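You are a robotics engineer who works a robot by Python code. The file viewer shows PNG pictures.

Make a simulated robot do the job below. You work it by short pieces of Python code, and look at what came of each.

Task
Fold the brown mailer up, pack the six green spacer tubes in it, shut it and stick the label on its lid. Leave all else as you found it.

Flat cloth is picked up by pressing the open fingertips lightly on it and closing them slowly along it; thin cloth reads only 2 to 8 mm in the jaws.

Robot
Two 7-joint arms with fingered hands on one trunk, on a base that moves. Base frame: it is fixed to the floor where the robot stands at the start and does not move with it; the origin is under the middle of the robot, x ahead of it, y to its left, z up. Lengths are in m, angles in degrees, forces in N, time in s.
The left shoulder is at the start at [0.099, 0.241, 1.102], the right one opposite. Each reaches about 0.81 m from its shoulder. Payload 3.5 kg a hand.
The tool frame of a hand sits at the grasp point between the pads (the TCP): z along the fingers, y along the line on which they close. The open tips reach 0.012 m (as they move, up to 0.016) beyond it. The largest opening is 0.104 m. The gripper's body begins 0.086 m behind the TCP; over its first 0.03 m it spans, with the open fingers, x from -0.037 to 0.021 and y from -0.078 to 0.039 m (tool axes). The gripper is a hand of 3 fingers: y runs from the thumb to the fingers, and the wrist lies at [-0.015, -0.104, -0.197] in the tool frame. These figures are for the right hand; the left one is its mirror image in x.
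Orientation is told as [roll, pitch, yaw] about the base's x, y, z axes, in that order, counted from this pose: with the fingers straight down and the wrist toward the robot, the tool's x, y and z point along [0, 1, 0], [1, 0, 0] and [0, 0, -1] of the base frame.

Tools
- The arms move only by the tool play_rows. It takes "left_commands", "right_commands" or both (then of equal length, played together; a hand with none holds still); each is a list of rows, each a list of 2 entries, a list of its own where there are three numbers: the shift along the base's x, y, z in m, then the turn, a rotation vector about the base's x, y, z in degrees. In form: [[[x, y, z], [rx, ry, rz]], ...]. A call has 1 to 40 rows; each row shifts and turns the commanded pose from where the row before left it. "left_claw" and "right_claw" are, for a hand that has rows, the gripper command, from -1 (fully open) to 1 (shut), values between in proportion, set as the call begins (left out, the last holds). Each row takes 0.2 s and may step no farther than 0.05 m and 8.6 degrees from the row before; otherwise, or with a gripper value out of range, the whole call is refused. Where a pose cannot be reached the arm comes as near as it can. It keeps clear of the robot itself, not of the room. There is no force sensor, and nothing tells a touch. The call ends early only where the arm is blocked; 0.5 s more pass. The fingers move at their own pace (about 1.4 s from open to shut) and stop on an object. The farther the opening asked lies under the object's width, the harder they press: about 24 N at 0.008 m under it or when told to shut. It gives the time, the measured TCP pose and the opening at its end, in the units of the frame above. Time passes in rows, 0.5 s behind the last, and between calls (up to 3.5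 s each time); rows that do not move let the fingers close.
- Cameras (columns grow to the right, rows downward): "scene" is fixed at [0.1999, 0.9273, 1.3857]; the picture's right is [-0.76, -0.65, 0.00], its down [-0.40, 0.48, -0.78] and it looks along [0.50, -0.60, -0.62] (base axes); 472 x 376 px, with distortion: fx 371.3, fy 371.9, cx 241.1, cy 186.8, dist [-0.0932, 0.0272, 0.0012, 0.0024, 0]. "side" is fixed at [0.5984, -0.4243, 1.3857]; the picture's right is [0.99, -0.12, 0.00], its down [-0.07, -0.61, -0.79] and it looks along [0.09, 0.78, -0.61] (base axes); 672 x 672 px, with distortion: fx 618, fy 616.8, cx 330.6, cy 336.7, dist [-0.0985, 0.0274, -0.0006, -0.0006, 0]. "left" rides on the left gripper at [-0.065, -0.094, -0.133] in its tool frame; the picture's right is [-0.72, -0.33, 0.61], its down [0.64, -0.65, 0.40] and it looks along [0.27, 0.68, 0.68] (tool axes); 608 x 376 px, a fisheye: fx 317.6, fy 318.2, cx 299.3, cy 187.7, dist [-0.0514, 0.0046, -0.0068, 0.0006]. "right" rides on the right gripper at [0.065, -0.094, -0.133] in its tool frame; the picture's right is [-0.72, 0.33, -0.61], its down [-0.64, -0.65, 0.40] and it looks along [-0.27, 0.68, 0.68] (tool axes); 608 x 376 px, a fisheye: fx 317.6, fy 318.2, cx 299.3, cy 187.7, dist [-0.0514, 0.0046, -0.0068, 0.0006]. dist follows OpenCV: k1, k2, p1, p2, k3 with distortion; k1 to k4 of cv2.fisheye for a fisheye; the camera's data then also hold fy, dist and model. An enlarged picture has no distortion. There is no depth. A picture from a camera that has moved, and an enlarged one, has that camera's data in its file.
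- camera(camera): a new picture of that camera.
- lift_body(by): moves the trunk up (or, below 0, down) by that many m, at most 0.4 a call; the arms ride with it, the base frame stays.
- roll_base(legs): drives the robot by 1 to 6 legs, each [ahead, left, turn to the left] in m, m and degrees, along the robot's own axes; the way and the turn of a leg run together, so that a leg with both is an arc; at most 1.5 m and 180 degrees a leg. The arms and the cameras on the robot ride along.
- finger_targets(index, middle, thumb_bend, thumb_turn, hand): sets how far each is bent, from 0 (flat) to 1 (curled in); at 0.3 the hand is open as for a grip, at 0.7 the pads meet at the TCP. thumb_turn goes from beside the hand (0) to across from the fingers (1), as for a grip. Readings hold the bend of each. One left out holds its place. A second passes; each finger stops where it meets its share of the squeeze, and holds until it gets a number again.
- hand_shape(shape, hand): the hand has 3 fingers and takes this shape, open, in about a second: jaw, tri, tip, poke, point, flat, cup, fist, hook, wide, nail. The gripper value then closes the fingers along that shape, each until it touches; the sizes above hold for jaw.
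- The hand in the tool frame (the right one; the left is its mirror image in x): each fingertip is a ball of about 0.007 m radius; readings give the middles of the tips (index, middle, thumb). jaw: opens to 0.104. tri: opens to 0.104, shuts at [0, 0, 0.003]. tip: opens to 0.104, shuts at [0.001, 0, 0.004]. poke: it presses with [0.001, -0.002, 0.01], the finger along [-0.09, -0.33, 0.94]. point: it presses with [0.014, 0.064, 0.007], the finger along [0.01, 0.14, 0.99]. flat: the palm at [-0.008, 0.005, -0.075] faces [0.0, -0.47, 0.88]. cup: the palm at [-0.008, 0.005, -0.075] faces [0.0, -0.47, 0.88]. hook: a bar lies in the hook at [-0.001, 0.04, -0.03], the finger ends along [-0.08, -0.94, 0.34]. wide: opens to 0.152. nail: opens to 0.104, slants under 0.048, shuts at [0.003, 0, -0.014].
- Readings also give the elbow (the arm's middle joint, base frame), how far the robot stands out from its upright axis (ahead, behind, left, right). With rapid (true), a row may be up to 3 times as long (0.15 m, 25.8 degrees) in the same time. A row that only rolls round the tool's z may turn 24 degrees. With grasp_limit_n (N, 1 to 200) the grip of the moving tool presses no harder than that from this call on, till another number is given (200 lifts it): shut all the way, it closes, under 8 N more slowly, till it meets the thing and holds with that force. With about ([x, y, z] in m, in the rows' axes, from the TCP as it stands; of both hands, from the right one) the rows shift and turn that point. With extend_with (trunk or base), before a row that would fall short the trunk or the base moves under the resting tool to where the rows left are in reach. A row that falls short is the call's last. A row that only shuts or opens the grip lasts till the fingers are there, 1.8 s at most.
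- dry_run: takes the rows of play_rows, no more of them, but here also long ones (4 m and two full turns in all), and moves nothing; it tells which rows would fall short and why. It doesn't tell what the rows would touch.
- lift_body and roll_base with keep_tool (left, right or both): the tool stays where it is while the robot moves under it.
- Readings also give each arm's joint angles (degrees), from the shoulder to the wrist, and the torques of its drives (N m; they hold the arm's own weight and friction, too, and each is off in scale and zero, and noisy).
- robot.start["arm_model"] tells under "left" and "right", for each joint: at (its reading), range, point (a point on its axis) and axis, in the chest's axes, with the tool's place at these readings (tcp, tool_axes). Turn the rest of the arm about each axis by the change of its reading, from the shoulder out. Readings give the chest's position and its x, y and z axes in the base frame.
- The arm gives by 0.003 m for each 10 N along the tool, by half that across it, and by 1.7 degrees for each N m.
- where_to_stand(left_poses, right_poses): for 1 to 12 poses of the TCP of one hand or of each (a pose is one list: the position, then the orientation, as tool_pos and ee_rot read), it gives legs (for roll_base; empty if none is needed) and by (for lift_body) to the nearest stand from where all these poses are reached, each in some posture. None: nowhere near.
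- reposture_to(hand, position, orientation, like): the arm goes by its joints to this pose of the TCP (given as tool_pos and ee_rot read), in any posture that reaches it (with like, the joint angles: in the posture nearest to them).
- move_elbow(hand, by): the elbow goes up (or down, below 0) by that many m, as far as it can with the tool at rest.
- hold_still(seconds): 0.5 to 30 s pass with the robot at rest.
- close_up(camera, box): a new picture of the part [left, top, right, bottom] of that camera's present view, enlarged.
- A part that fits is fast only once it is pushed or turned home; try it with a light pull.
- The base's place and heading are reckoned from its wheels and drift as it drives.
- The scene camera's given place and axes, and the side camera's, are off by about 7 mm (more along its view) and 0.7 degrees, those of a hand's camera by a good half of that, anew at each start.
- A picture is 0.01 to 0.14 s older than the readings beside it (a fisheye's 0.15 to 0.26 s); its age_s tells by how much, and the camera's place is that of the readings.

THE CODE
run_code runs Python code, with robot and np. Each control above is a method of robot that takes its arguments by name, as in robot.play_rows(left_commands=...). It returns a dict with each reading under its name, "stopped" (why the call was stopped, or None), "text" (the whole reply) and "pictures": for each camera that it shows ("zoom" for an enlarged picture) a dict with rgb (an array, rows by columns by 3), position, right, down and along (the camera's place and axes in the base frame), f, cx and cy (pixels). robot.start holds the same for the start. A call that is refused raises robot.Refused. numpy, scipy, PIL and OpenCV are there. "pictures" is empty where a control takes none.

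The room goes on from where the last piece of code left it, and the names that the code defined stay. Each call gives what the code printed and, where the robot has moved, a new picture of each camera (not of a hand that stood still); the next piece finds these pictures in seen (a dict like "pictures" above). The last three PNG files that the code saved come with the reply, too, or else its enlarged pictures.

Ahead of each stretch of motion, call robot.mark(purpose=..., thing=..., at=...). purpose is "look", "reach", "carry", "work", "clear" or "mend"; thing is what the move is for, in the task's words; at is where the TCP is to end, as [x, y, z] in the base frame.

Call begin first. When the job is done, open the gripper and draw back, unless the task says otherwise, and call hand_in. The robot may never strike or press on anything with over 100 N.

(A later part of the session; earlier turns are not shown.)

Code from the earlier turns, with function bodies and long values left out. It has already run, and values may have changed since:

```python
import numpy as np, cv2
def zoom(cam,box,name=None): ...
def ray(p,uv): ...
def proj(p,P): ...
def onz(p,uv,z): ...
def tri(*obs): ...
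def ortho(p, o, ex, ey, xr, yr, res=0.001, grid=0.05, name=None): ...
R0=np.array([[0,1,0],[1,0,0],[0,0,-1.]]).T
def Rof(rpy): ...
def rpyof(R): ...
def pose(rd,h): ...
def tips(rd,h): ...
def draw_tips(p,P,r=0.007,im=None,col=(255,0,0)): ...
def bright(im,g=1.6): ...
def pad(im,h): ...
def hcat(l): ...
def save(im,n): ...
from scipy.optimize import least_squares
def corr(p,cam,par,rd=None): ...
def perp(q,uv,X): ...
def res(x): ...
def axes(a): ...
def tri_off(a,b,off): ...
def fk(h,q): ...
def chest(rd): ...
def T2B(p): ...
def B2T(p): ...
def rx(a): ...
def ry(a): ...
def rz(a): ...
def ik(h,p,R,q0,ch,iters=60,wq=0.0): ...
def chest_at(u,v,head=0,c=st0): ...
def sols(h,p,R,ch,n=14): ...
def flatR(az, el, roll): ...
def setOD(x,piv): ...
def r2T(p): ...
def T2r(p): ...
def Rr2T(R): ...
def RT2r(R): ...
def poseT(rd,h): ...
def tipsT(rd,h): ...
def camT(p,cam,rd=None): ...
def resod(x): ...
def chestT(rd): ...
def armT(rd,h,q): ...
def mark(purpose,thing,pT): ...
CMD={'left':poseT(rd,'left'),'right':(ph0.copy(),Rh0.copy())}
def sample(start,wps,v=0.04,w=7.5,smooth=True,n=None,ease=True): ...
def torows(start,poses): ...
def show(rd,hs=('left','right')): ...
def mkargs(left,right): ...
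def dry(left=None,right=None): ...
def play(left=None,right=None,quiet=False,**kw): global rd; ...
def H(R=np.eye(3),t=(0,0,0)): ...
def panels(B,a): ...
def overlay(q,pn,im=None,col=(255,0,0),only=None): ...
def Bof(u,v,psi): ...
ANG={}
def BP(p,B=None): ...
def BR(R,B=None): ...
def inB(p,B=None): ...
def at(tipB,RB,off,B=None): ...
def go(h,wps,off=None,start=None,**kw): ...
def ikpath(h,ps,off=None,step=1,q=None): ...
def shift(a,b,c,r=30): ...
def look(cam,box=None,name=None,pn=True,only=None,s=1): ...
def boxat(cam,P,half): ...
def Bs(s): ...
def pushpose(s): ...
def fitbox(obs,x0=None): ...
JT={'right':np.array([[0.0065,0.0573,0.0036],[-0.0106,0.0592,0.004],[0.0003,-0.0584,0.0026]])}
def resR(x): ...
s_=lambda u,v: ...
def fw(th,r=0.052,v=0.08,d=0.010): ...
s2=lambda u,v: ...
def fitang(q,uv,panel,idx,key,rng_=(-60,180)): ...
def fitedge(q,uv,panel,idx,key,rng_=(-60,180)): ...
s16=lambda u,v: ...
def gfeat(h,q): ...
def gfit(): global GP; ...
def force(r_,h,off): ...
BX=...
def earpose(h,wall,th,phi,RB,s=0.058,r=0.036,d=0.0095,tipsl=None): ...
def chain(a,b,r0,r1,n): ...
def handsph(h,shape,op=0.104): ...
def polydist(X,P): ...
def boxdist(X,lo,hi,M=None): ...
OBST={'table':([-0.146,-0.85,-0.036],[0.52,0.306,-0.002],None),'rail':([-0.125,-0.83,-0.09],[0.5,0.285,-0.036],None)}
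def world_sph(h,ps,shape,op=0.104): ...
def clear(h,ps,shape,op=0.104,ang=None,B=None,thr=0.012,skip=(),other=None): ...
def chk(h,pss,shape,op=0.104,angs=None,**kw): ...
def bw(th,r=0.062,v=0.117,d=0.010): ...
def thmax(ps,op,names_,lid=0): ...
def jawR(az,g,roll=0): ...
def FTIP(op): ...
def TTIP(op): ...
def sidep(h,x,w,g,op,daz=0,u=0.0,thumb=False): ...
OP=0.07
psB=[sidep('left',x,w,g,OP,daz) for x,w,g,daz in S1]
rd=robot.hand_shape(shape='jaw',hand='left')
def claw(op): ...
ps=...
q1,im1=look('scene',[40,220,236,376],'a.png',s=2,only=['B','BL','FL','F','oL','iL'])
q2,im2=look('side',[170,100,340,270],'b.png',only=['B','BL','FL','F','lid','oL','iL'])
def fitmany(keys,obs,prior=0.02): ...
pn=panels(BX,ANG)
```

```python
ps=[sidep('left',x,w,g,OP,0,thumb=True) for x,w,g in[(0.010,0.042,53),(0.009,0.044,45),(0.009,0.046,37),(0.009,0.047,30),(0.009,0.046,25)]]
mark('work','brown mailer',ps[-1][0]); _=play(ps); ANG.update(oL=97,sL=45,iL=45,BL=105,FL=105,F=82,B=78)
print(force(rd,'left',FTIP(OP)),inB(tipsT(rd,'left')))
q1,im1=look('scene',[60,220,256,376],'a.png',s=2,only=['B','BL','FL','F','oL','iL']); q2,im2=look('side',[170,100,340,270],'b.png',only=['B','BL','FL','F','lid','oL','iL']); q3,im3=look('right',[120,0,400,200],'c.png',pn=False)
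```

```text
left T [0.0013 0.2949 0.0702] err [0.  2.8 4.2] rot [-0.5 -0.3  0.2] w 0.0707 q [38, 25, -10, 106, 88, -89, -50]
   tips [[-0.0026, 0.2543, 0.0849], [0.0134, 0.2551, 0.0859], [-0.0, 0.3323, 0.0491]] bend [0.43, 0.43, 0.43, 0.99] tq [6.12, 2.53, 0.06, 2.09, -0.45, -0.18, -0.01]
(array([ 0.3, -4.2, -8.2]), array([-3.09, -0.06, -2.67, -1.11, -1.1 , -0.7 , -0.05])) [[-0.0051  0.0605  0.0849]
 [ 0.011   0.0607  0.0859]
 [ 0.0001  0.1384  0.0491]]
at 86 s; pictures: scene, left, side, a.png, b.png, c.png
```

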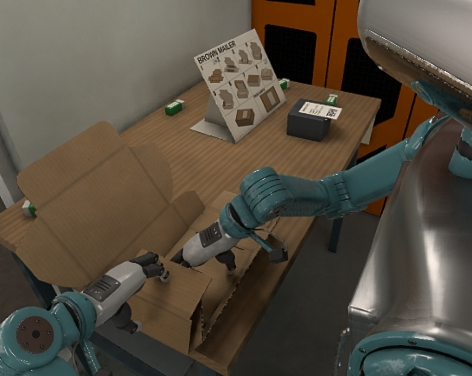

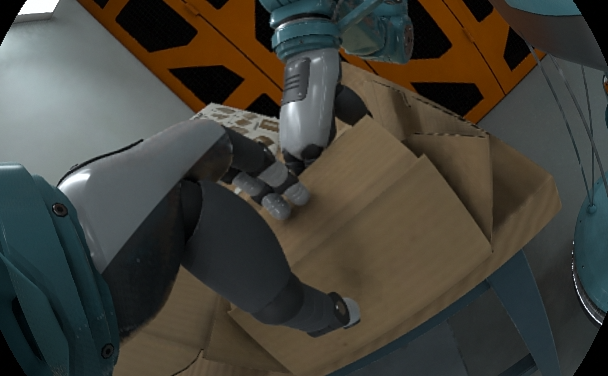

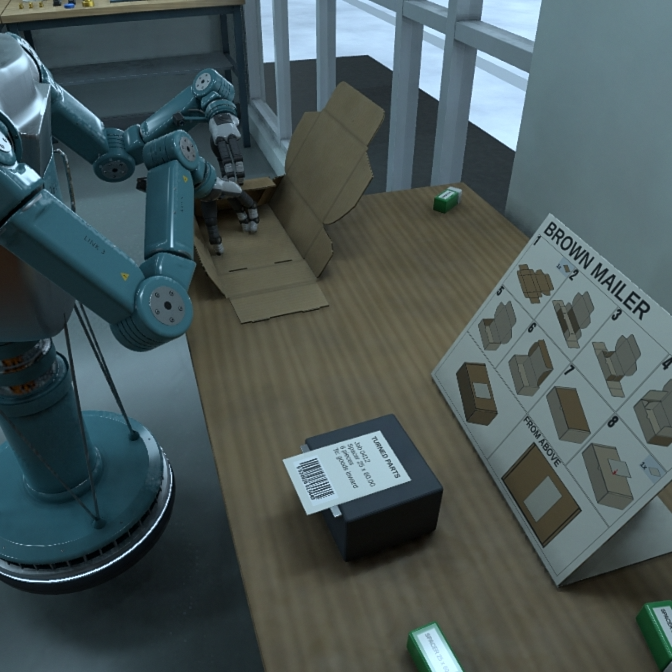

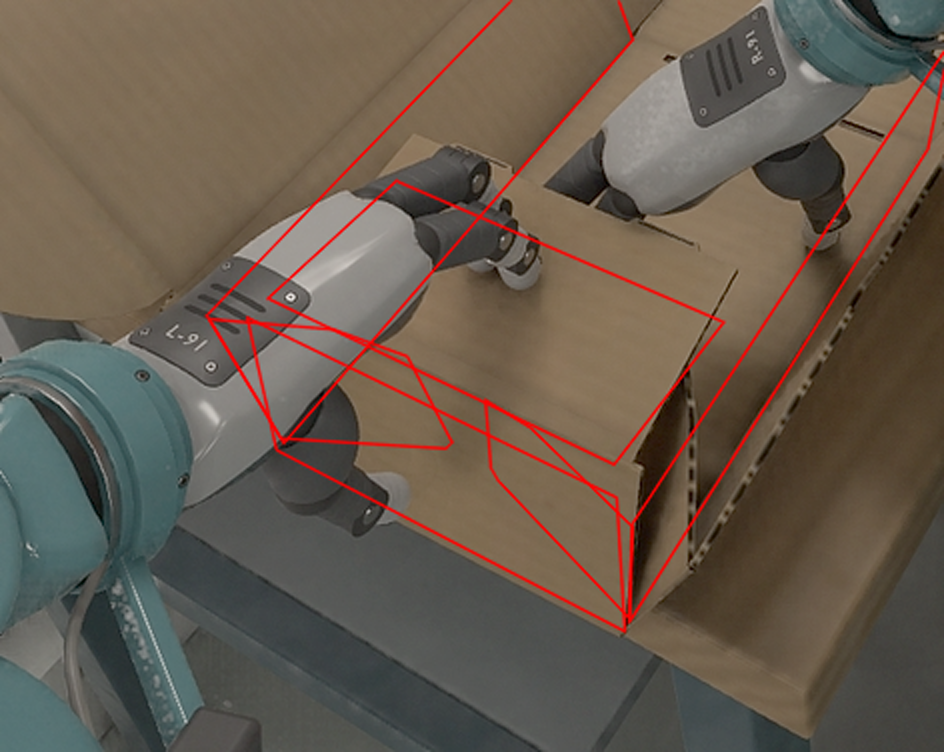

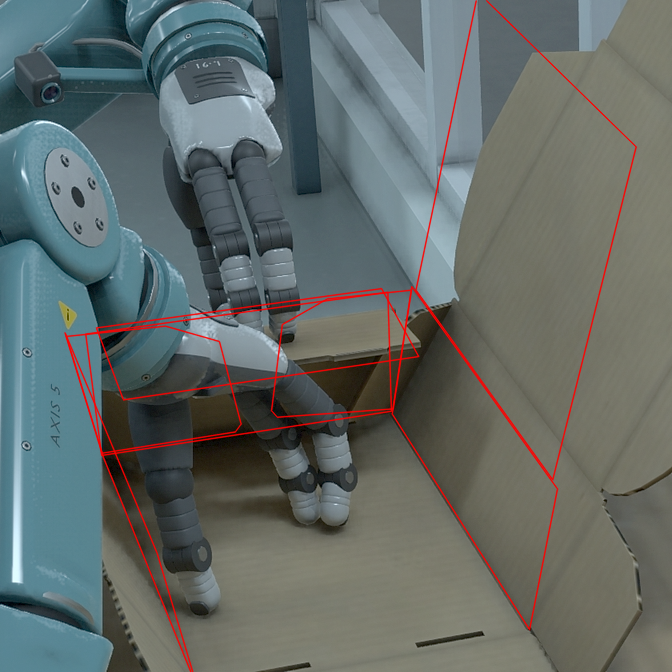

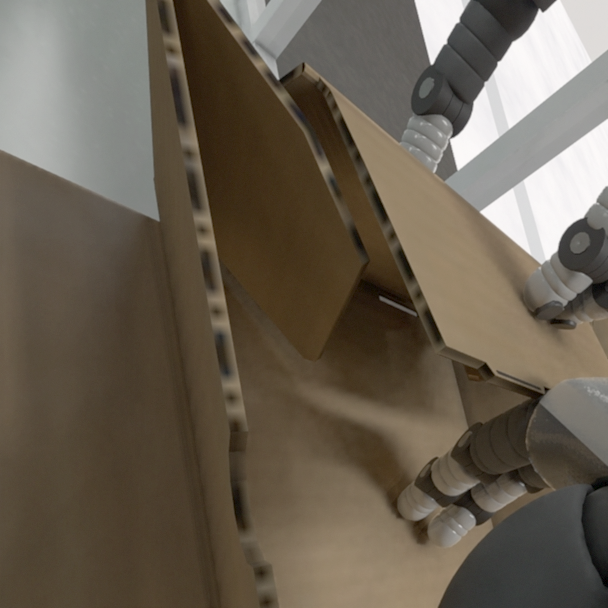

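```python
ps=[sidep('left',x,w,g,OP,0) for x,w,g in[(-0.056,0.088,32),(-0.040,0.096,40),(-0.022,0.106,48),(-0.003,0.114,55),(0.015,0.118,60),(0.030,0.118,62)]]
mark('mend','brown mailer',ps[-1][0]); _=play(ps); ANG.update(oL=60,sL=17,iL=17,BL=70,FL=70,F=70,B=56)
print(force(rd,'left',FTIP(OP)),inB(tipsT(rd,'left')))
q1,im1=look('scene',[60,220,256,376],'a.png',s=2,only=['B','BL','FL','F','oL','iL']); q2,im2=look('side',[170,100,400,330],'b.png',only=['B','BL','FL','F','lid','oL','iL','BR','base']); q3,im3=look('right',[120,0,400,200],'c.png',only=['B','BL','FL','F','oL','iL'])
```

```text
left T [-0.0007  0.374   0.0832] err [ 0.7  1.1 -0. ] rot [ 0.1 -0.1 -0.1] w 0.0706 q [29, 22, 10, 85, 119, -96, -74]
   tips [[-0.0061, 0.3512, 0.118], [0.0114, 0.3506, 0.1186], [-0.0012, 0.3916, 0.0441]] bend [0.43, 0.43, 0.43, 0.99] tq [9.22, 4.69, 1.71, 3.78, 0.83, 0.17, 0.03]
(array([-0.2, -0. , -0.3]), array([ 1.01,  0.38, -0.14, -0.03, -0.1 , -0.1 , -0.02])) [[-0.0054  0.1575  0.118 ]
 [ 0.0121  0.1563  0.1186]
 [ 0.0009  0.1977  0.0441]]
at 88 s; pictures: scene, left, side, a.png, b.png, c.png
```

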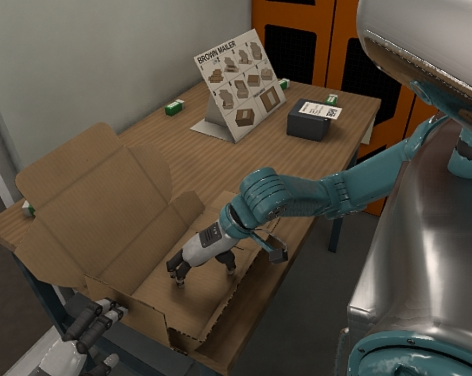

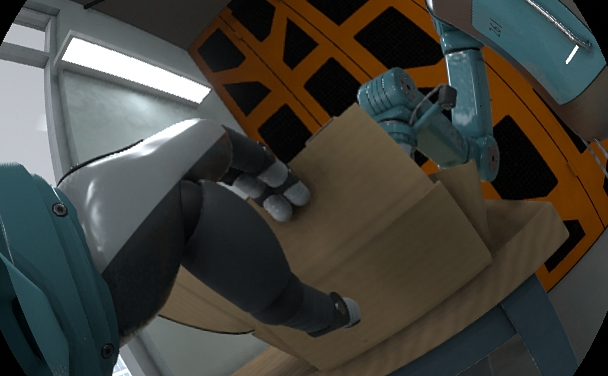

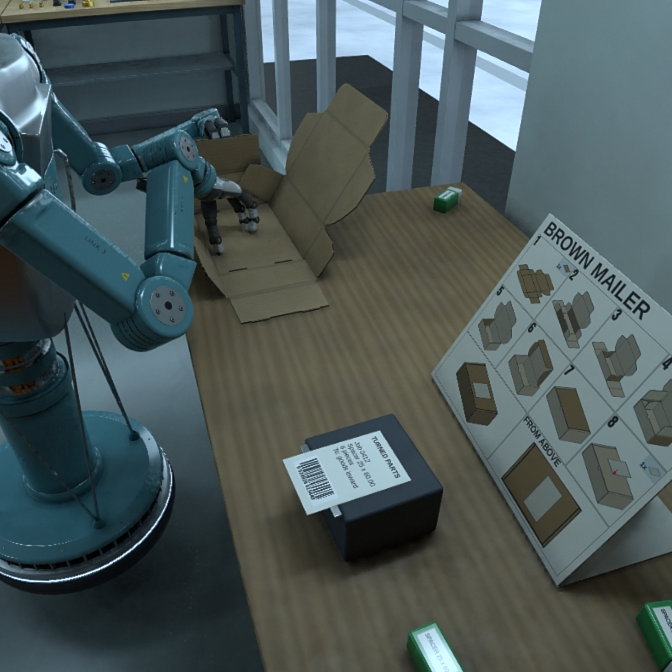

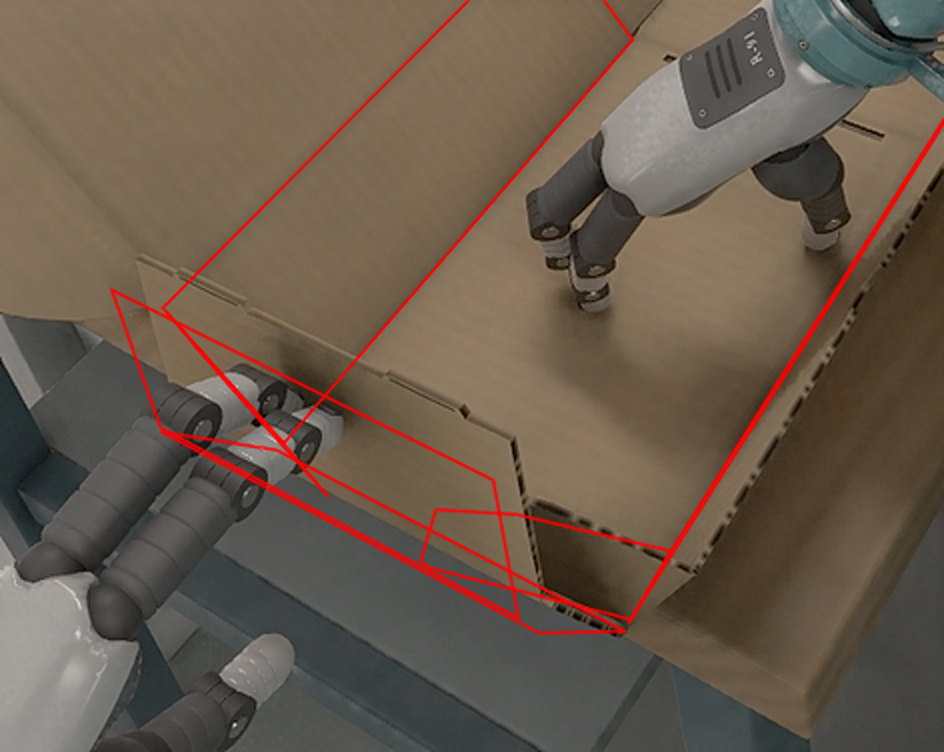

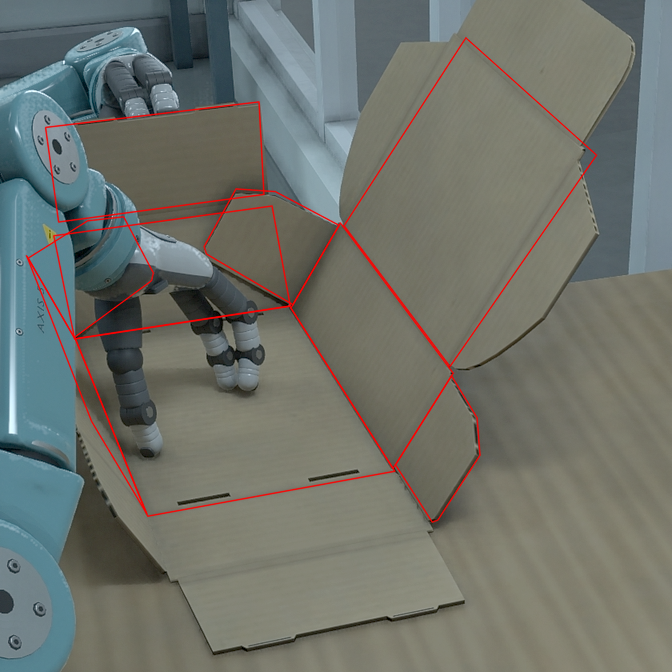

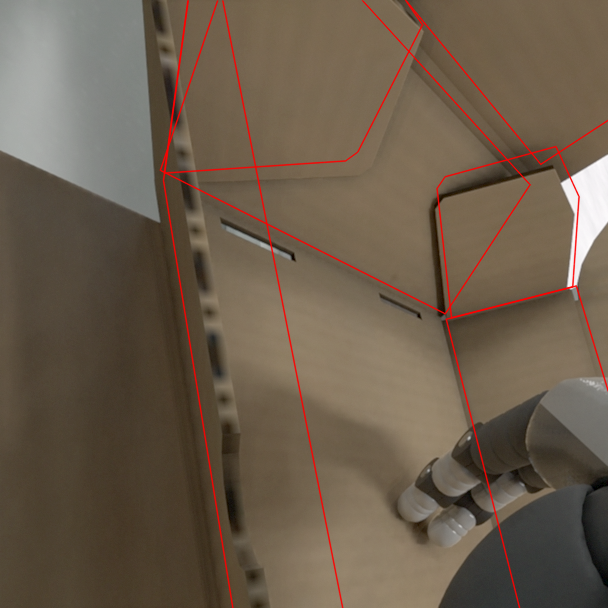

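```python
fitmany(['F'],[(q1,s2(693,574),'F',1)]); print(inB(panels(BX,ANG)['F']))
ANG.update(oL=60,sL=17,iL=17,BL=72,FL=74,B=56,lid=0)
def armsph(h,ps,q):
    q,e,pts=ik(h,ps[0],ps[1],q,chestT(rd),wq=0.3)
    S=np.array(chain(pts[5],pts[3],0.042,0.048,8)+chain(pts[3],pts[1],0.052,0.05,6)); return q,e,S
def chkarm(h,pss,thr=0.02,q=None,angs=None,B=None):
    q=rd[h+'_joint angles'] if q is None else q
    for i,ps in enumerate(pss):
        q,e,S=armsph(h,ps,q); out=[]
        for n,P in panels(BX if B is None else B,{**ANG,**angs[i]} if angs else ANG).items():
            d=(polydist(S[:,:3],P)-S[:,3]).min()
            if d<thr and not n.startswith('slot'): out.append((n,int(d*1000)))
        for n,(lo,hi,M) in OBST.items():
            d=(boxdist(S[:,:3],lo,hi,M)-S[:,3]).min()
            if d<thr: out.append((n,int(d*1000)))
        if out or e>1e-3: print('  arm',i,out,round(e,4),q.round(0))
    print('  end q',q.round(0),'elbow',S[7,:3].round(2)); return q
def eartip(h,wall,th,phi,s,r,d=0.0095):
    sg=-1 if wall=='F' else 1; sv=1 if h=='left' else -1; t=np.radians(th); f=np.radians(phi)
    e=np.array([sg*np.cos(t),0,np.sin(t)]); n=np.array([-sg*np.sin(t),0,np.cos(t)]); vv=np.array([0,sv,0.])
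    return np.array([sg*0.0795,sv*0.1225,0])+r*e+s*(vv*np.cos(f)+n*np.sin(f))+d*(vv*np.sin(f)-n*np.cos(f))
# printer and card as obstacles (table frame)
OBST['printer']=([-0.085,-0.54,0],[0.075,-0.385,0.085],None)
RHS=jawR(0,0,70); OE=0.07
hpL=np.array([-0.005,0.0,0.001]); RhL=rz(-48)@R0
p0=CMD['right'][0]; up=(p0+[0,0,0.018],CMD['right'][1])
startF=at(eartip('right','F',62,0,0.055,0.04,0.024),RHS,TTIP(OE))
psR=[up]+go('right',[(BP([-0.02,-0.045,0.085]),BR(rz(38)@rx(-5)@R0)),(BP([-0.05,-0.15,0.135]),BR(rz(18)@rx(35)@R0)),(startF[0]+BR(np.eye(3))@[-0.005,-0.015,0.06],BR(jawR(2,0,65))),startF],start=up,v=0.045,w=8.4)
psL=go('left',[sidep('left',0.075,0.165,52,OP,5),(BP([-0.03,0.17,0.215]),BR(jawR(-72,25))),(BP([-0.015,0.04,0.16]),BR(jawR(-54,6))),(BP(hpL+[0,0,0.045]),BR(RhL))],v=0.045,w=8.4)+[(BP(hpL+[0,0,z_]),BR(RhL)) for z_ in(0.02,0.008,0)]
print(len(psR),len(psL))
for i in range(max(len(psR),len(psL))):
    a,b=psL[min(i,len(psL)-1)],psR[min(i,len(psR)-1)]
    c=clear('left',a,'jaw',OP,skip=('base','table'),other=world_sph('right',b,'jaw',OE)); d=clear('right',b,'jaw',0.075,skip=('base',))
    if c or d: print(i,'L',c,'R',d)
qL=chkarm('left',psL); qR=chkarm('right',psR)
EF=[(3,64),(22,69),(42,72),(62,73),(80,73),(96,72),(108,71)]
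psF=[at(eartip('right','F',th_,ph,0.055,0.036),RHS,TTIP(OE)) for ph,th_ in EF]
oL_=world_sph('left',(BP(hpL+[0,0,0.011]),BR(RhL)),'jaw',OP)
chk('right',psF,'jaw',OE,angs=[{'F':t,'FR':p} for p,t in EF],other=oL_,thr=0.006); qR=chkarm('right',psF,q=qR)
r=dry(psL,psR)
```

```text
{'F': 62.0} rms 2.4
[[-0.0795  0.1225  0.    ]
 [-0.1138  0.1225  0.0645]
 [-0.1138 -0.1225  0.0645]
 [-0.0795 -0.1225  0.    ]]
15 16
0 L [('iL', 'middle', 8), ('iL', 'index', 8)] R [('table', 'index', 3)]
13 L [] R [('FR', 'thumb', 6)]
14 L [] R [('FR', 'thumb', 4), ('oR', 'middle', 4), ('sR', 'middle', 8), ('table', 'middle', 8), ('iR', 'middle', 11)]
15 L [] R [('FR', 'thumb', 4), ('oR', 'middle', 4), ('sR', 'middle', 8), ('table', 'middle', 8), ('iR', 'middle', 11)]
  arm 13 [('iL', 5)] 0.0 [ 60.  25. -59. 118.  41. -81.  27.]
  arm 14 [('iL', -3)] 0.0 [ 59.  25. -60. 117.  40. -79.  27.]
  arm 15 [('iL', -9)] 0.0 [ 58.  25. -60. 116.  39. -78.  27.]
  end q [ 58.  25. -60. 116.  39. -78.  27.] elbow [-0.16  0.53  0.11]
  end q [ -2.   8.  21. 122.  80. -76.  14.] elbow [-0.42 -0.11  0.01]
  0 [('FR', 'thumb', -9)]
  1 [('FR', 'thumb', -2)]
  2 [('FR', 'thumb', 1)]
  3 [('FR', 'thumb', 1)]
  4 [('FR', 'thumb', 1)]
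  5 [('FR', 'thumb', 1)]
  6 [('FR', 'thumb', 1)]
  end q [ 13.   6.   7. 117.  66. -71.  25.] elbow [-0.35 -0.09  0.  ]
DRY: every row is in reach
left fingertips at the last pose, as now bent (base frame): [[0.584, 0.635, 0.799], [0.594, 0.649, 0.799], [0.518, 0.688, 0.8]]
right fingertips at the last pose, as now bent (base frame): [[0.568, 0.487, 0.831], [0.57, 0.482, 0.815], [0.476, 0.462, 0.825]]
at 88 s; pictures: scene, side
```

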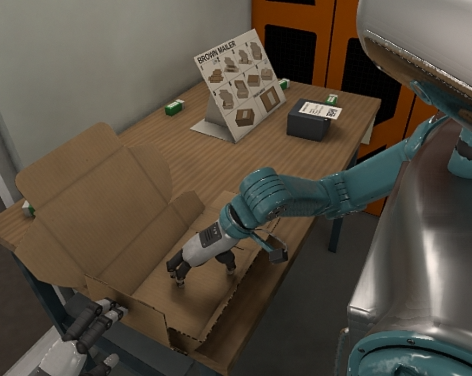

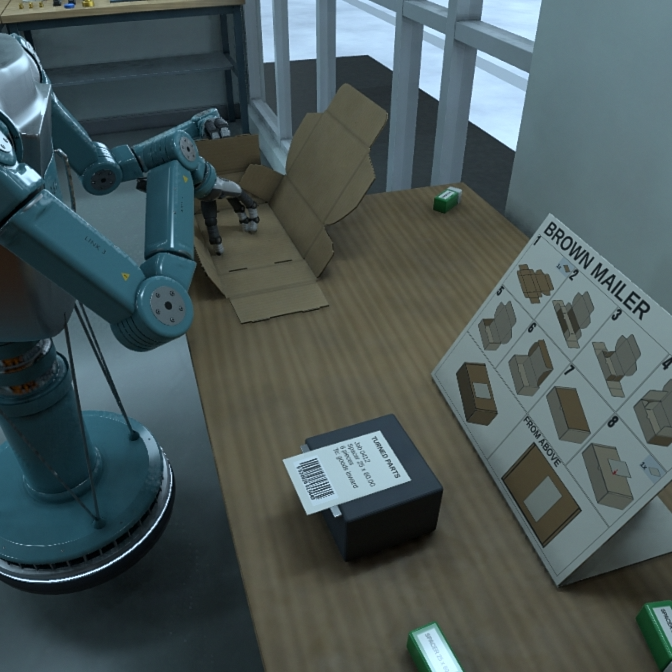

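```python
hpL=np.array([-0.008,-0.012,0.001]); RhL=rz(-40)@R0
startF=at(eartip('right','F',62,0,0.055,0.05,0.024),RHS,TTIP(OE))
psR=[up]+go('right',[(BP([-0.02,-0.045,0.085]),BR(rz(38)@rx(-5)@R0)),(BP([-0.05,-0.15,0.135]),BR(rz(18)@rx(35)@R0)),(startF[0]+BR(np.eye(3))@[-0.005,-0.015,0.06],BR(jawR(2,0,65))),startF],start=up,v=0.045,w=8.4)
psL=go('left',[sidep('left',0.075,0.165,52,OP,5),(BP([-0.035,0.17,0.215]),BR(jawR(-70,25))),(BP([-0.02,0.03,0.16]),BR(jawR(-48,6))),(BP(hpL+[0,0,0.045]),BR(RhL))],v=0.045,w=8.4)+[(BP(hpL+[0,0,z_]),BR(RhL)) for z_ in(0.02,0.008,0)]
for i in range(max(len(psR),len(psL))):
    a,b=psL[min(i,len(psL)-1)],psR[min(i,len(psR)-1)]
    c=clear('left',a,'jaw',OP,skip=('base','table'),other=world_sph('right',b,'jaw',OE)); d=clear('right',b,'jaw',0.075,skip=('base',))
    if c or d: print(i,'L',c,'R',d)
qL=chkarm('left',psL); r=dry(psL,psR)
if 'short' not in r['text']:
    mark('reach','brown mailer',psR[-1][0]); _=play(psL,psR,right_claw=claw(OE),left_claw=claw(0.08))
    print(force(rd,'left',np.zeros(3)),inB(tipsT(rd,'right')),r2T(rd['right_elbow']),r2T(rd['left_elbow']))
    q1,im1=look('scene',[80,150,364,376],'a.png',s=2,only=['B','BR','FR','F','base']); q2,im2=look('side',[120,120,380,380],'b.png',only=['B','BR','FR','F','base'])
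```

```text
0 L [('iL', 'middle', 8), ('iL', 'index', 8)] R [('table', 'index', 3)]
14 L [] R [('FR', 'thumb', 5)]
15 L [] R [('FR', 'thumb', 5)]
  arm 12 [('iL', 16)] 0.0 [ 64.  22. -61. 119.  38. -88.  39.]
  arm 13 [('iL', 3)] 0.0 [ 62.  22. -63. 118.  35. -85.  39.]
  arm 14 [('iL', -1)] 0.0 [ 61.  23. -64. 117.  33. -83.  39.]
  arm 15 [('iL', -3)] 0.0 [ 60.  23. -64. 117.  33. -82.  39.]
  end q [ 60.  23. -64. 117.  33. -82.  39.] elbow [-0.15  0.52  0.11]
DRY: every row is in reach
left fingertips at the last pose, as now bent (base frame): [[0.588, 0.627, 0.799], [0.595, 0.643, 0.799], [0.514, 0.67, 0.8]]
right fingertips at the last pose, as now bent (base frame): [[0.564, 0.486, 0.84], [0.565, 0.481, 0.824], [0.471, 0.461, 0.834]]
left T [-0.0007  0.1825  0.0115] err [ 2.5  0.7 10.5] rot [-0.3 -0.5 -0.2] w 0.0787 q [56, 21, -59, 118, 31, -85, 34]
   tips [[0.0334, 0.1492, 0.0079], [0.0408, 0.1632, 0.009], [-0.0391, 0.2138, 0.0082]] bend [0.39, 0.41, 0.39, 0.99] tq [2.39, 2.52, -2.86, -2.09, 0.8, -1.34, -0.16]
right T [-0.0711  0.0125  0.0322] err [ 0.8  1.1 -1.6] rot [-0.2 -0.2 -0.2] w 0.0725 q [-5, 14, 18, 124, 83, -69, 17]
   tips [[-0.0288, 0.0195, 0.0368], [-0.0282, 0.0144, 0.0213], [-0.1142, 0.0134, 0.0312]] bend [0.43, 0.43, 0.42, 0.99] tq [2.34, 4.61, 1.85, 5.31, 0.71, 0.22, -0.05]
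(array([  0.6,  -1.7, -22.7]), array([-7.51,  3.13, -6.96, -4.95,  1.06, -1.8 , -0.19])) [[-0.039  -0.1733  0.0368]
 [-0.0386 -0.1784  0.0213]
 [-0.1246 -0.1765  0.0312]] [-0.4394 -0.1389  0.0159] [-0.1567  0.5076  0.0997]
at 92 s; pictures: scene, right, left, side, a.png, b.png
```

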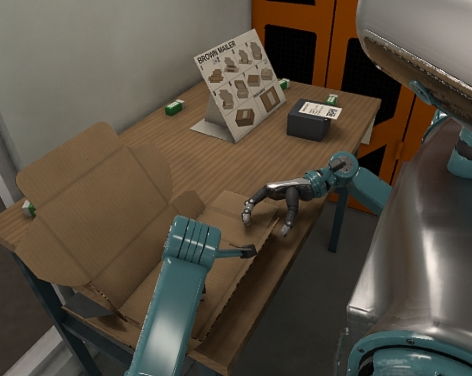

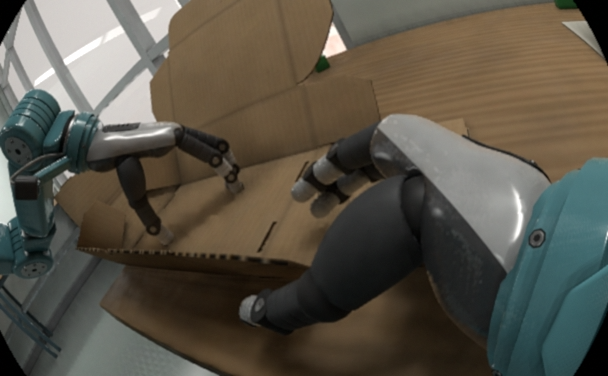

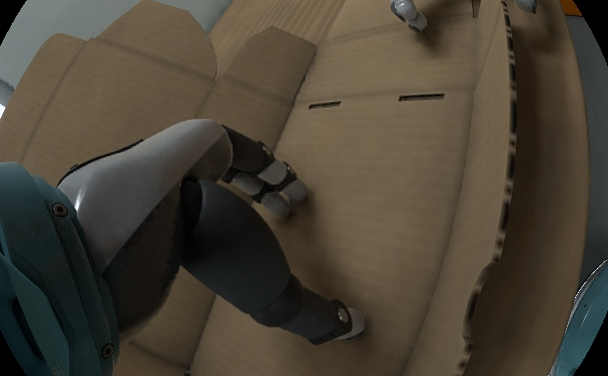

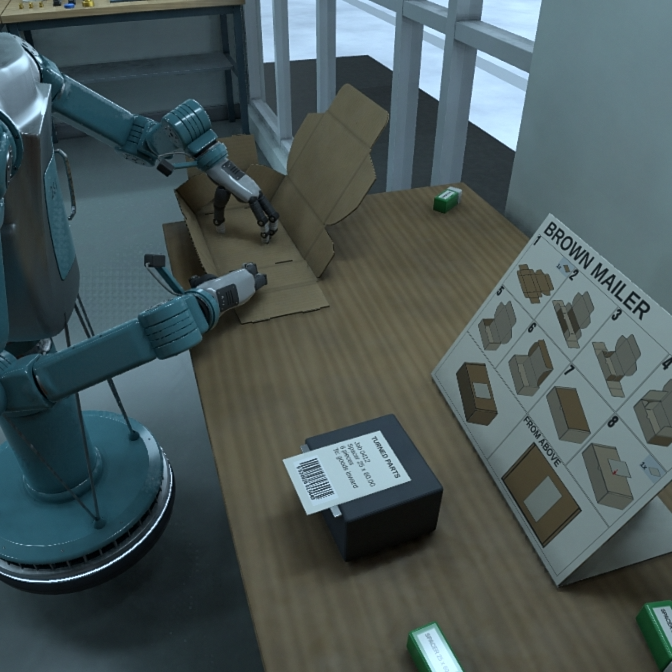

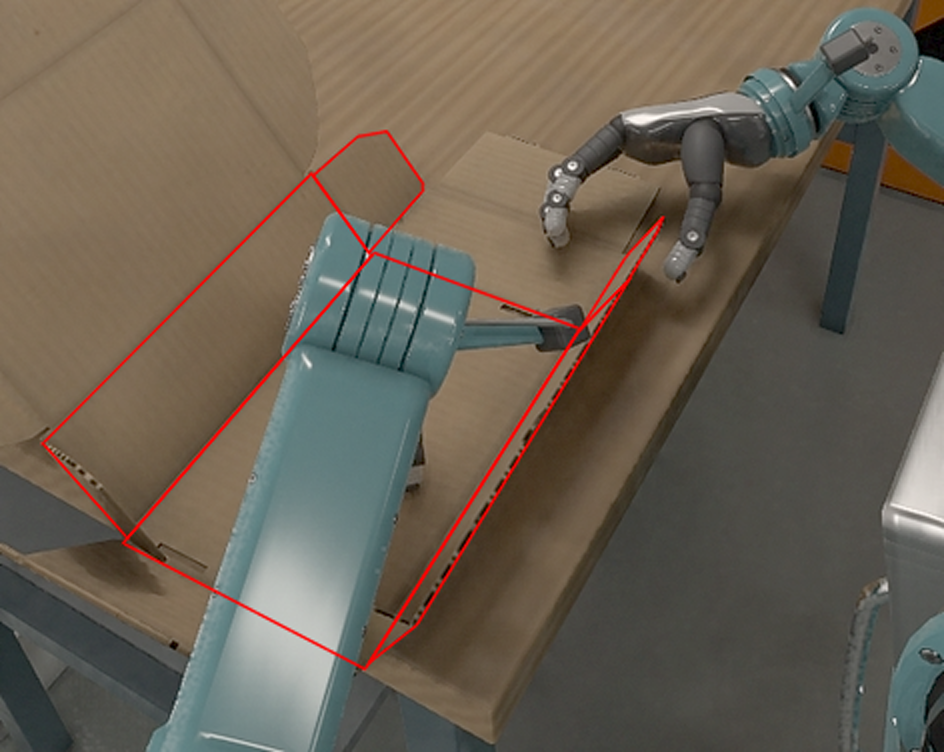

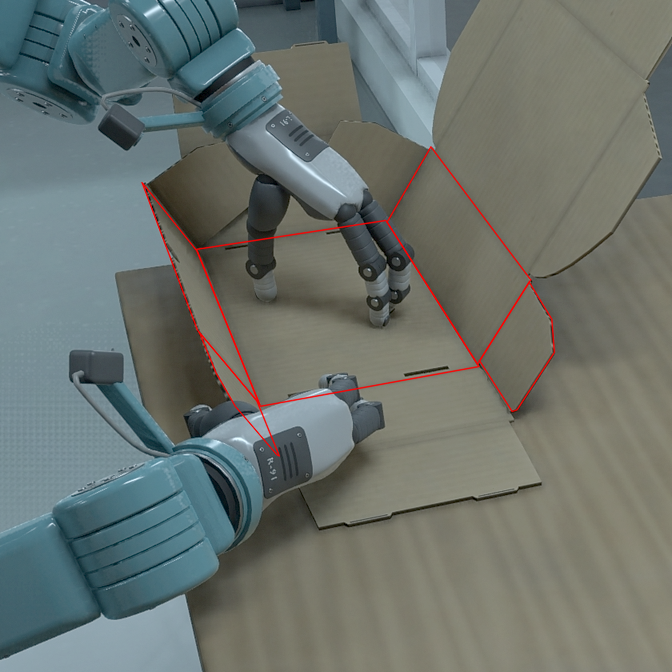

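```python
EF=[(-2,63,0.046),(18,68,0.042),(38,72,0.039),(58,73,0.037),(78,73,0.036),(96,71,0.036),(112,69,0.036),(126,67,0.036),(133,66,0.036)]
psF=[at(eartip('right','F',th_,ph,0.056,r_),RHS,TTIP(OE)) for ph,th_,r_ in EF]
oL_=world_sph('left',poseT(rd,'left'),'jaw',0.08)
chk('right',psF,'jaw',OE,angs=[{'F':t,'FR':p} for p,t,_ in EF],other=oL_,thr=0.006); qR=chkarm('right',psF)
r=dry(right=psF)
if 'short' not in r['text']:
    mark('work','brown mailer',psF[-1][0]); _=play(right=psF); rd=robot.hold_still(seconds=2); ANG.update(FR=131,F=66)
    print(force(rd,'right',TTIP(OE)),inB(tipsT(rd,'right')),r2T(rd['right_elbow']))
    q3,im3=look('left',[250,0,560,250],'a.png',only=['B','BR','FR','F','base']); q2,im2=look('side',[150,170,350,370],'b.png',only=['B','BR','FR','F','base'])
```

```text
0 [('FR', 'thumb', -11)]
  1 [('FR', 'thumb', -4)]
  2 [('FR', 'thumb', 1)]
  3 [('FR', 'thumb', 1)]
  4 [('FR', 'thumb', 1)]
  5 [('FR', 'thumb', 1)]
  6 [('FR', 'thumb', 1)]
  7 [('FR', 'thumb', 1)]
  8 [('FR', 'thumb', 1)]
  end q [ 11.  10.  -0. 120.  65. -64.  30.] elbow [-0.36 -0.11  0.  ]
DRY: every row is in reach
right fingertips at the last pose, as now bent (base frame): [[0.61, 0.586, 0.859], [0.611, 0.581, 0.843], [0.528, 0.563, 0.854]]
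right T [-0.0018  0.1012  0.0541] err [-0.4  1.2  1. ] rot [ 0.3  0.  -0. ] w 0.0713 q [10, 11, -1, 120, 65, -62, 30]
   tips [[0.0405, 0.1082, 0.0586], [0.041, 0.1033, 0.0431], [-0.0443, 0.1033, 0.0539]] bend [0.43, 0.43, 0.43, 0.99] tq [4.55, 1.08, 1.27, 5.17, 0.56, 0.29, -0.1]
(array([-2.2, -2.3, -0.2]), array([-0.61,  0.58,  0.26,  0.82, -0.03, -0.3 , -0.18])) [[ 0.0333 -0.0871  0.0584]
 [ 0.0337 -0.0921  0.0429]
 [-0.0522 -0.0897  0.0526]] [-0.3597 -0.1134  0.0029]
at 97 s; pictures: scene, right, side, a.png, b.png
```

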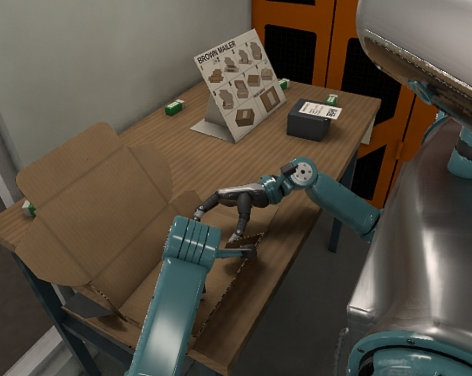

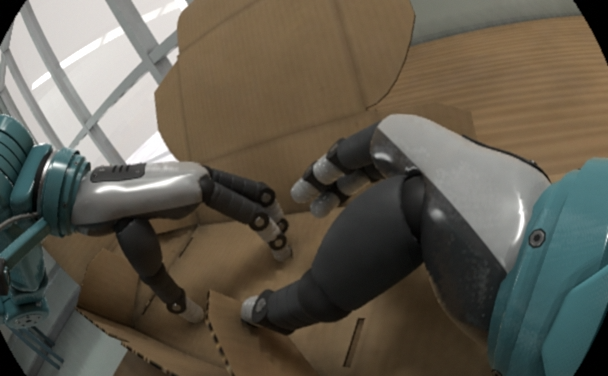

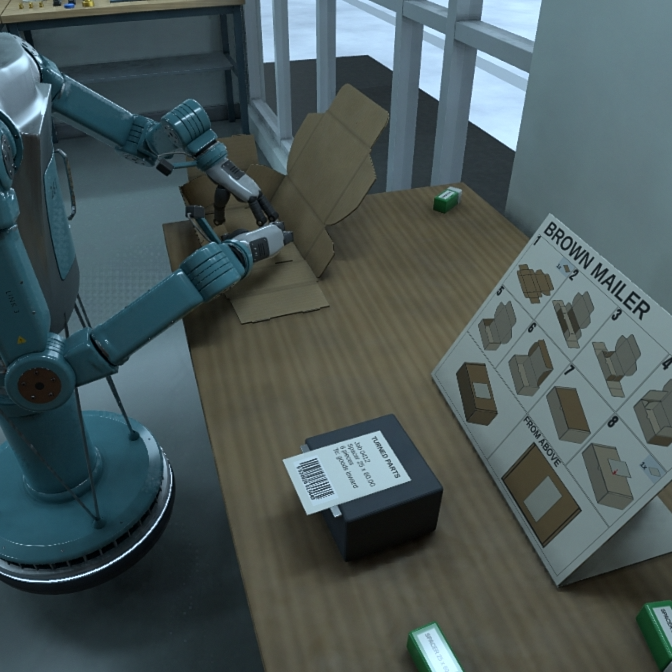

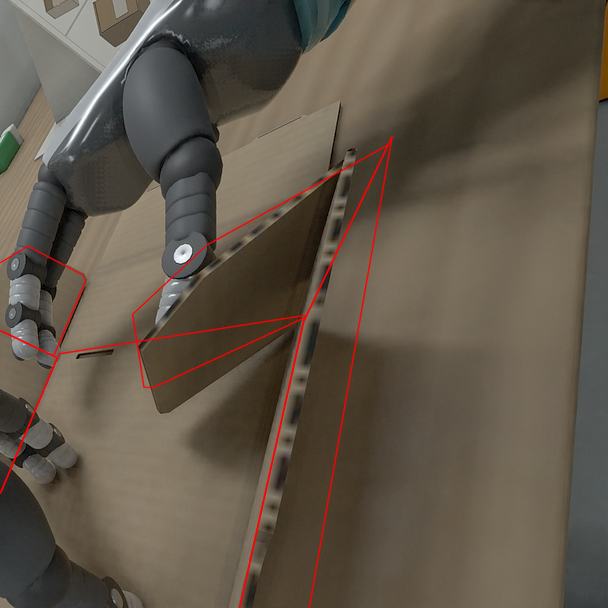

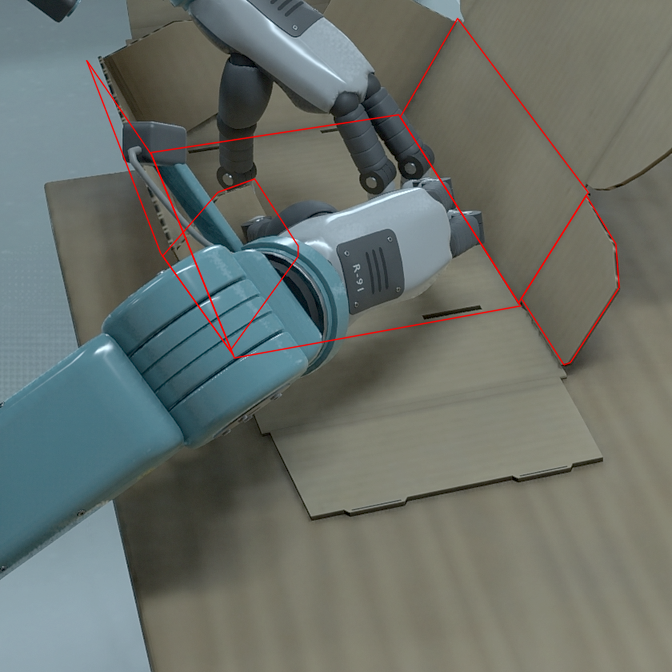

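```python
ANG.update(F=73,FR=67); OB=0.04
def jtips(h,op):
    T=JT[h].copy(); k=(0.104-op)/2; T[:2,1]-=k; T[2,1]+=k; return T
def backear(th,ph,s,r_,R,d=0.0095):
    T=jtips('right',OB); c=T[:2].mean(0); tip=eartip('right','B',th,ph,s,r_,d); out=(eartip('right','B',th,ph,s,r_,d+1)-tip)
    return at(tip+out*max(-(R@(T[i]-c))@out for i in(0,1)),R,c)
cF=jtips('right',OB)[:2].mean(0)
RH2=jawR(0,0,68)
b0=backear(56,0,0.056,0.05,RH2,0.016)
wps=[at([0.03,-0.165,0.055],RHS,cF),at([0.07,-0.218,0.05],RHS,cF),at([0.122,-0.216,0.038],RH2,cF),b0]
psA=go('right',wps,v=0.035)
EB=[(4,57,0.048),(22,62,0.044),(42,66,0.04),(62,67,0.037),(82,66,0.036),(99,63,0.036),(114,61,0.036),(126,60,0.036),(131,59,0.036)]
psB=[backear(th_,ph,0.056,r_,RH2) for ph,th_,r_ in EB]
chk('right',psA,'jaw',[max(OB,OE-0.015*i) for i in range(len(psA))],other=oL_,thr=0.008); qR=chkarm('right',psA,thr=0.03)
chk('right',psB,'jaw',OB,angs=[{'B':t,'BR':p} for p,t,_ in EB],other=oL_,thr=0.006); qR=chkarm('right',psB,q=qR,thr=0.03)
r=dry(right=psA+psB)
```

```text
0 [('FR', 'thumb', -11)]
  1 [('FR', 'thumb', -6)]
  5 [('BR', 'index', 8)]
  6 [('BR', 'index', 5)]
  7 [('BR', 'index', 2)]
  arm 5 [('table', 25)] 0.0 [ 30.  22.   5.  88.  83. -68.  14.]
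  arm 6 [('table', 22)] 0.0 [ 31.  20.   3.  87.  81. -67.  14.]
  arm 7 [('table', 17)] 0.0 [ 31.  18.   1.  89.  78. -65.  16.]
  end q [ 31.  18.   1.  89.  78. -65.  16.] elbow [-0.26 -0.15  0.04]
  0 [('BR', 'index', -3)]
  1 [('BR', 'index', 1)]
  2 [('BR', 'index', 1)]
  3 [('BR', 'index', 1)]
  4 [('BR', 'index', 0)]
  5 [('BR', 'index', 0), ('BR', 'middle', 5)]
  6 [('BR', 'index', 0), ('BR', 'middle', 2)]
  7 [('BR', 'middle', 1), ('BR', 'index', 1)]
  8 [('BR', 'middle', 1), ('BR', 'index', 2)]
  arm 0 [('table', 19)] 0.0 [ 29.  19.   2.  92.  78. -65.  17.]
  arm 1 [('table', 25)] 0.0 [ 25.  20.   3.  98.  78. -65.  20.]
  end q [ 19.  15.  -4. 114.  64. -61.  33.] elbow [-0.32 -0.13  0.01]
DRY: every row is in reach
right fingertips at the last pose, as now bent (base frame): [[0.648, 0.593, 0.865], [0.65, 0.587, 0.85], [0.567, 0.57, 0.86]]
at 97 s; pictures: scene, side
```

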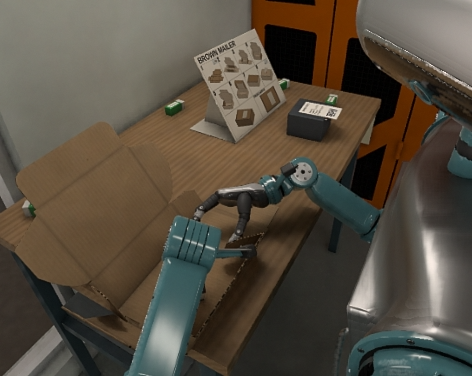

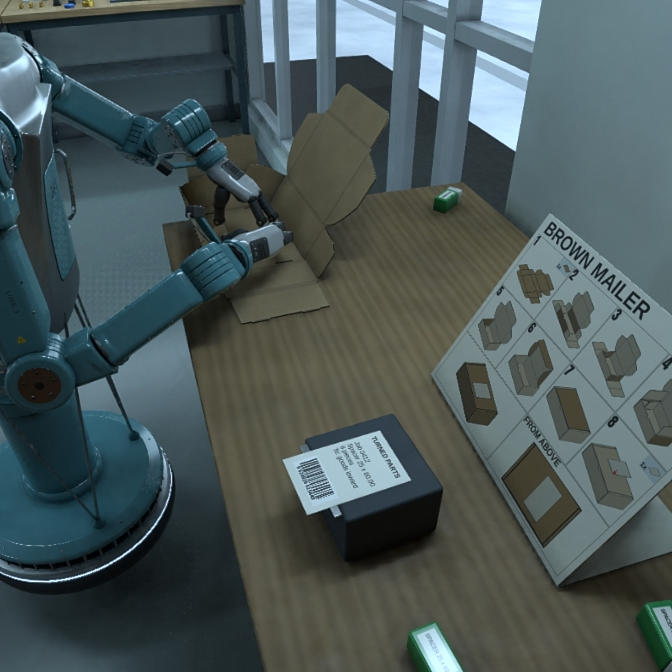

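```python
mark('work','brown mailer',psB[-1][0]); _=play(right=psA+psB,right_claw=claw(OB)); rd=robot.hold_still(seconds=2); ANG.update(BR=131,B=59)
print(force(rd,'right',cF),inB(tipsT(rd,'right')),r2T(rd['right_elbow']))
q3,im3=look('left',[230,0,560,250],'a.png',only=['B','BR','FR','F','base']); q1,im1=look('scene',[130,150,300,285],'b.png',s=2,only=['B','BR','FR','F','base'])
```

```text
right T [0.0362 0.0973 0.0599] err [-1.1 -1.3  0.4] rot [0.1 0.  0.1] w 0.0389 q [19, 14, -4, 114, 64, -62, 33]
   tips [[0.0636, 0.1054, 0.0637], [0.0631, 0.0979, 0.0477], [0.0086, 0.0994, 0.0589]] bend [0.55, 0.55, 0.56, 1.0] tq [6.12, 1.17, 1.4, 5.01, 0.53, 0.41, -0.11]
(array([-2.5, -2. , -0.1]), array([-0.63,  0.48,  0.2 ,  0.62, -0.08, -0.29, -0.18])) [[ 0.0559 -0.0907  0.0637]
 [ 0.0555 -0.0971  0.048 ]
 [ 0.0007 -0.0948  0.0589]] [-0.3166 -0.1299  0.0124]
at 103 s; pictures: scene, right, left, side, a.png, b.png
```

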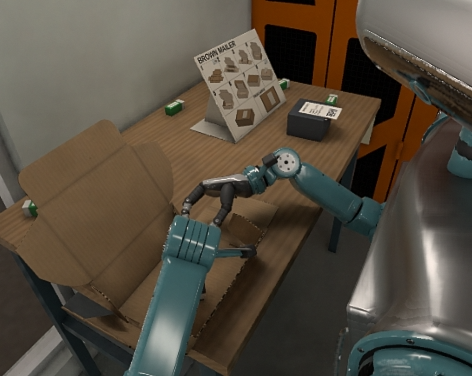

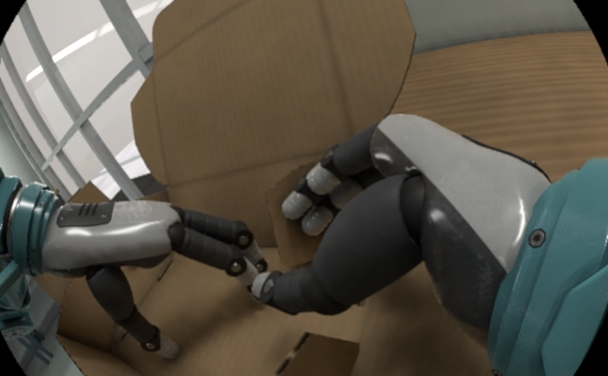

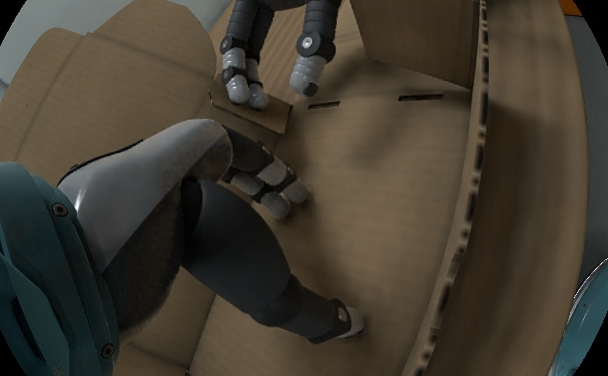

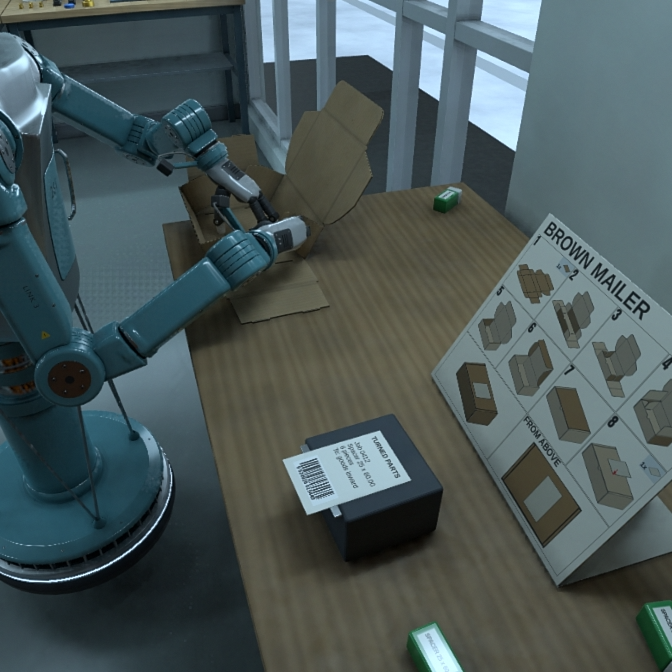

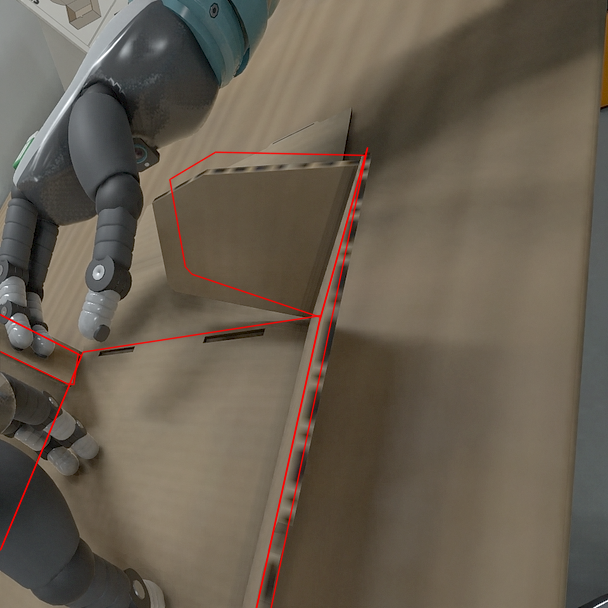

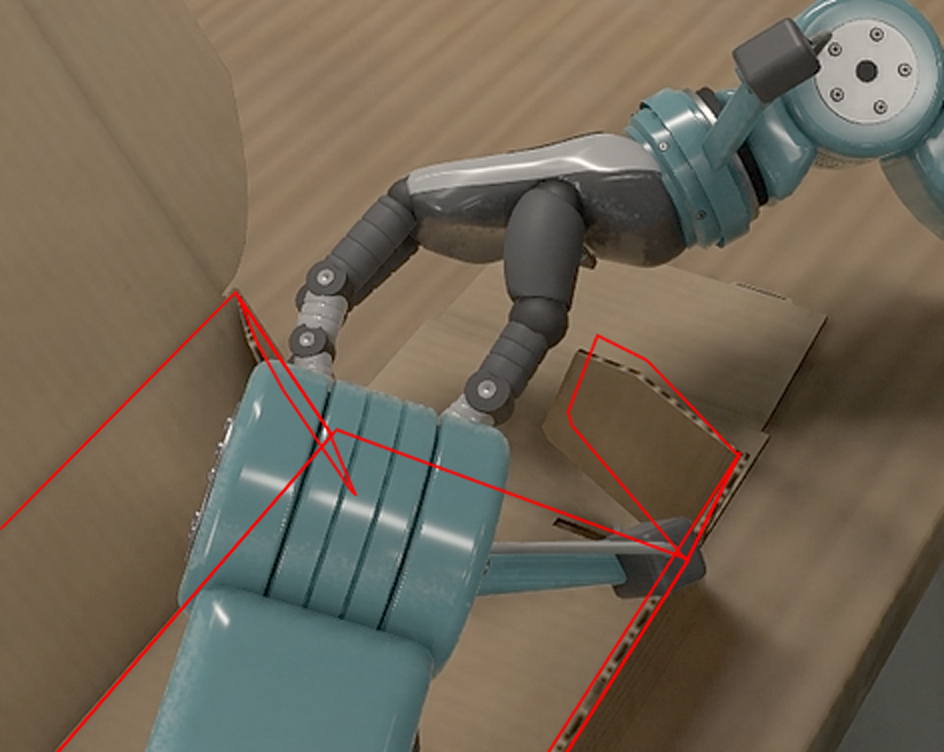

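```python
fitmany(['F','FR'],[(q3,(152,198),'FR',3),(q3,(206,171),'FR',4),(q1,s2(581,353),'FR',3),(q1,s2(745,455),'F',2)])
ANG.update(BR=71,B=60)
RP=jawR(0,0,76)
wps=[(BP([0.02,-0.155,0.066]),BR(RH2)),(BP([0.008,-0.172,0.10]),BR(jawR(0,0,72))),(BP([0.008,-0.14,0.118]),BR(RP)),(BP([0.008,-0.124,0.116]),BR(RP))]
ps=go('right',wps,v=0.035)
chk('right',ps,'jaw',[min(0.104,OB+0.015*i) for i in range(len(ps))],other=oL_,thr=0.008); r=dry(right=ps)
if 'short' not in r['text']:
    mark('reach','brown mailer',ps[-1][0]); _=play(right=ps,right_claw=-1)
    print(inB(tipsT(rd,'right')))
    q3,im3=look('left',[180,0,560,250],'a.png',only=['B','BR','FR','F','base']); q1,im1=look('scene',[130,150,300,285],'b.png',s=2,only=['B','BR','FR','F','base']); q4,im4=look('right',None,'c.png',s=1.6,only=['B','BR','FR','F','base'])
```

```text
{'F': 71.0, 'FR': 78.3} rms 1.5
  0 [('BR', 'index', -11), ('BR', 'middle', -8)]
  1 [('BR', 'index', -8), ('BR', 'middle', -1), ('FR', 'thumb', 3)]
  2 [('BR', 'index', 5)]
DRY: every row is in reach
right fingertips at the last pose, as now bent (base frame): [[0.619, 0.557, 0.923], [0.62, 0.554, 0.906], [0.567, 0.541, 0.917]]
right T [0.017  0.0701 0.1167] err [ 0.4 -0.2  0.7] rot [-0.   0.1 -0.1] w 0.0968 q [17, 16, 3, 121, 74, -64, 39]
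   tips [[0.0743, 0.0756, 0.1219], [0.076, 0.0726, 0.1055], [-0.0417, 0.0694, 0.1162]] bend [0.31, 0.3, 0.34, 0.97] tq [5.24, 3.2, 2.04, 4.62, 0.67, 0.43, -0.11]
[[ 0.0659 -0.1206  0.1219]
 [ 0.0675 -0.1237  0.1055]
 [-0.0502 -0.123   0.1162]]
at 106 s; pictures: scene, right, side, a.png, b.png, c.png
```

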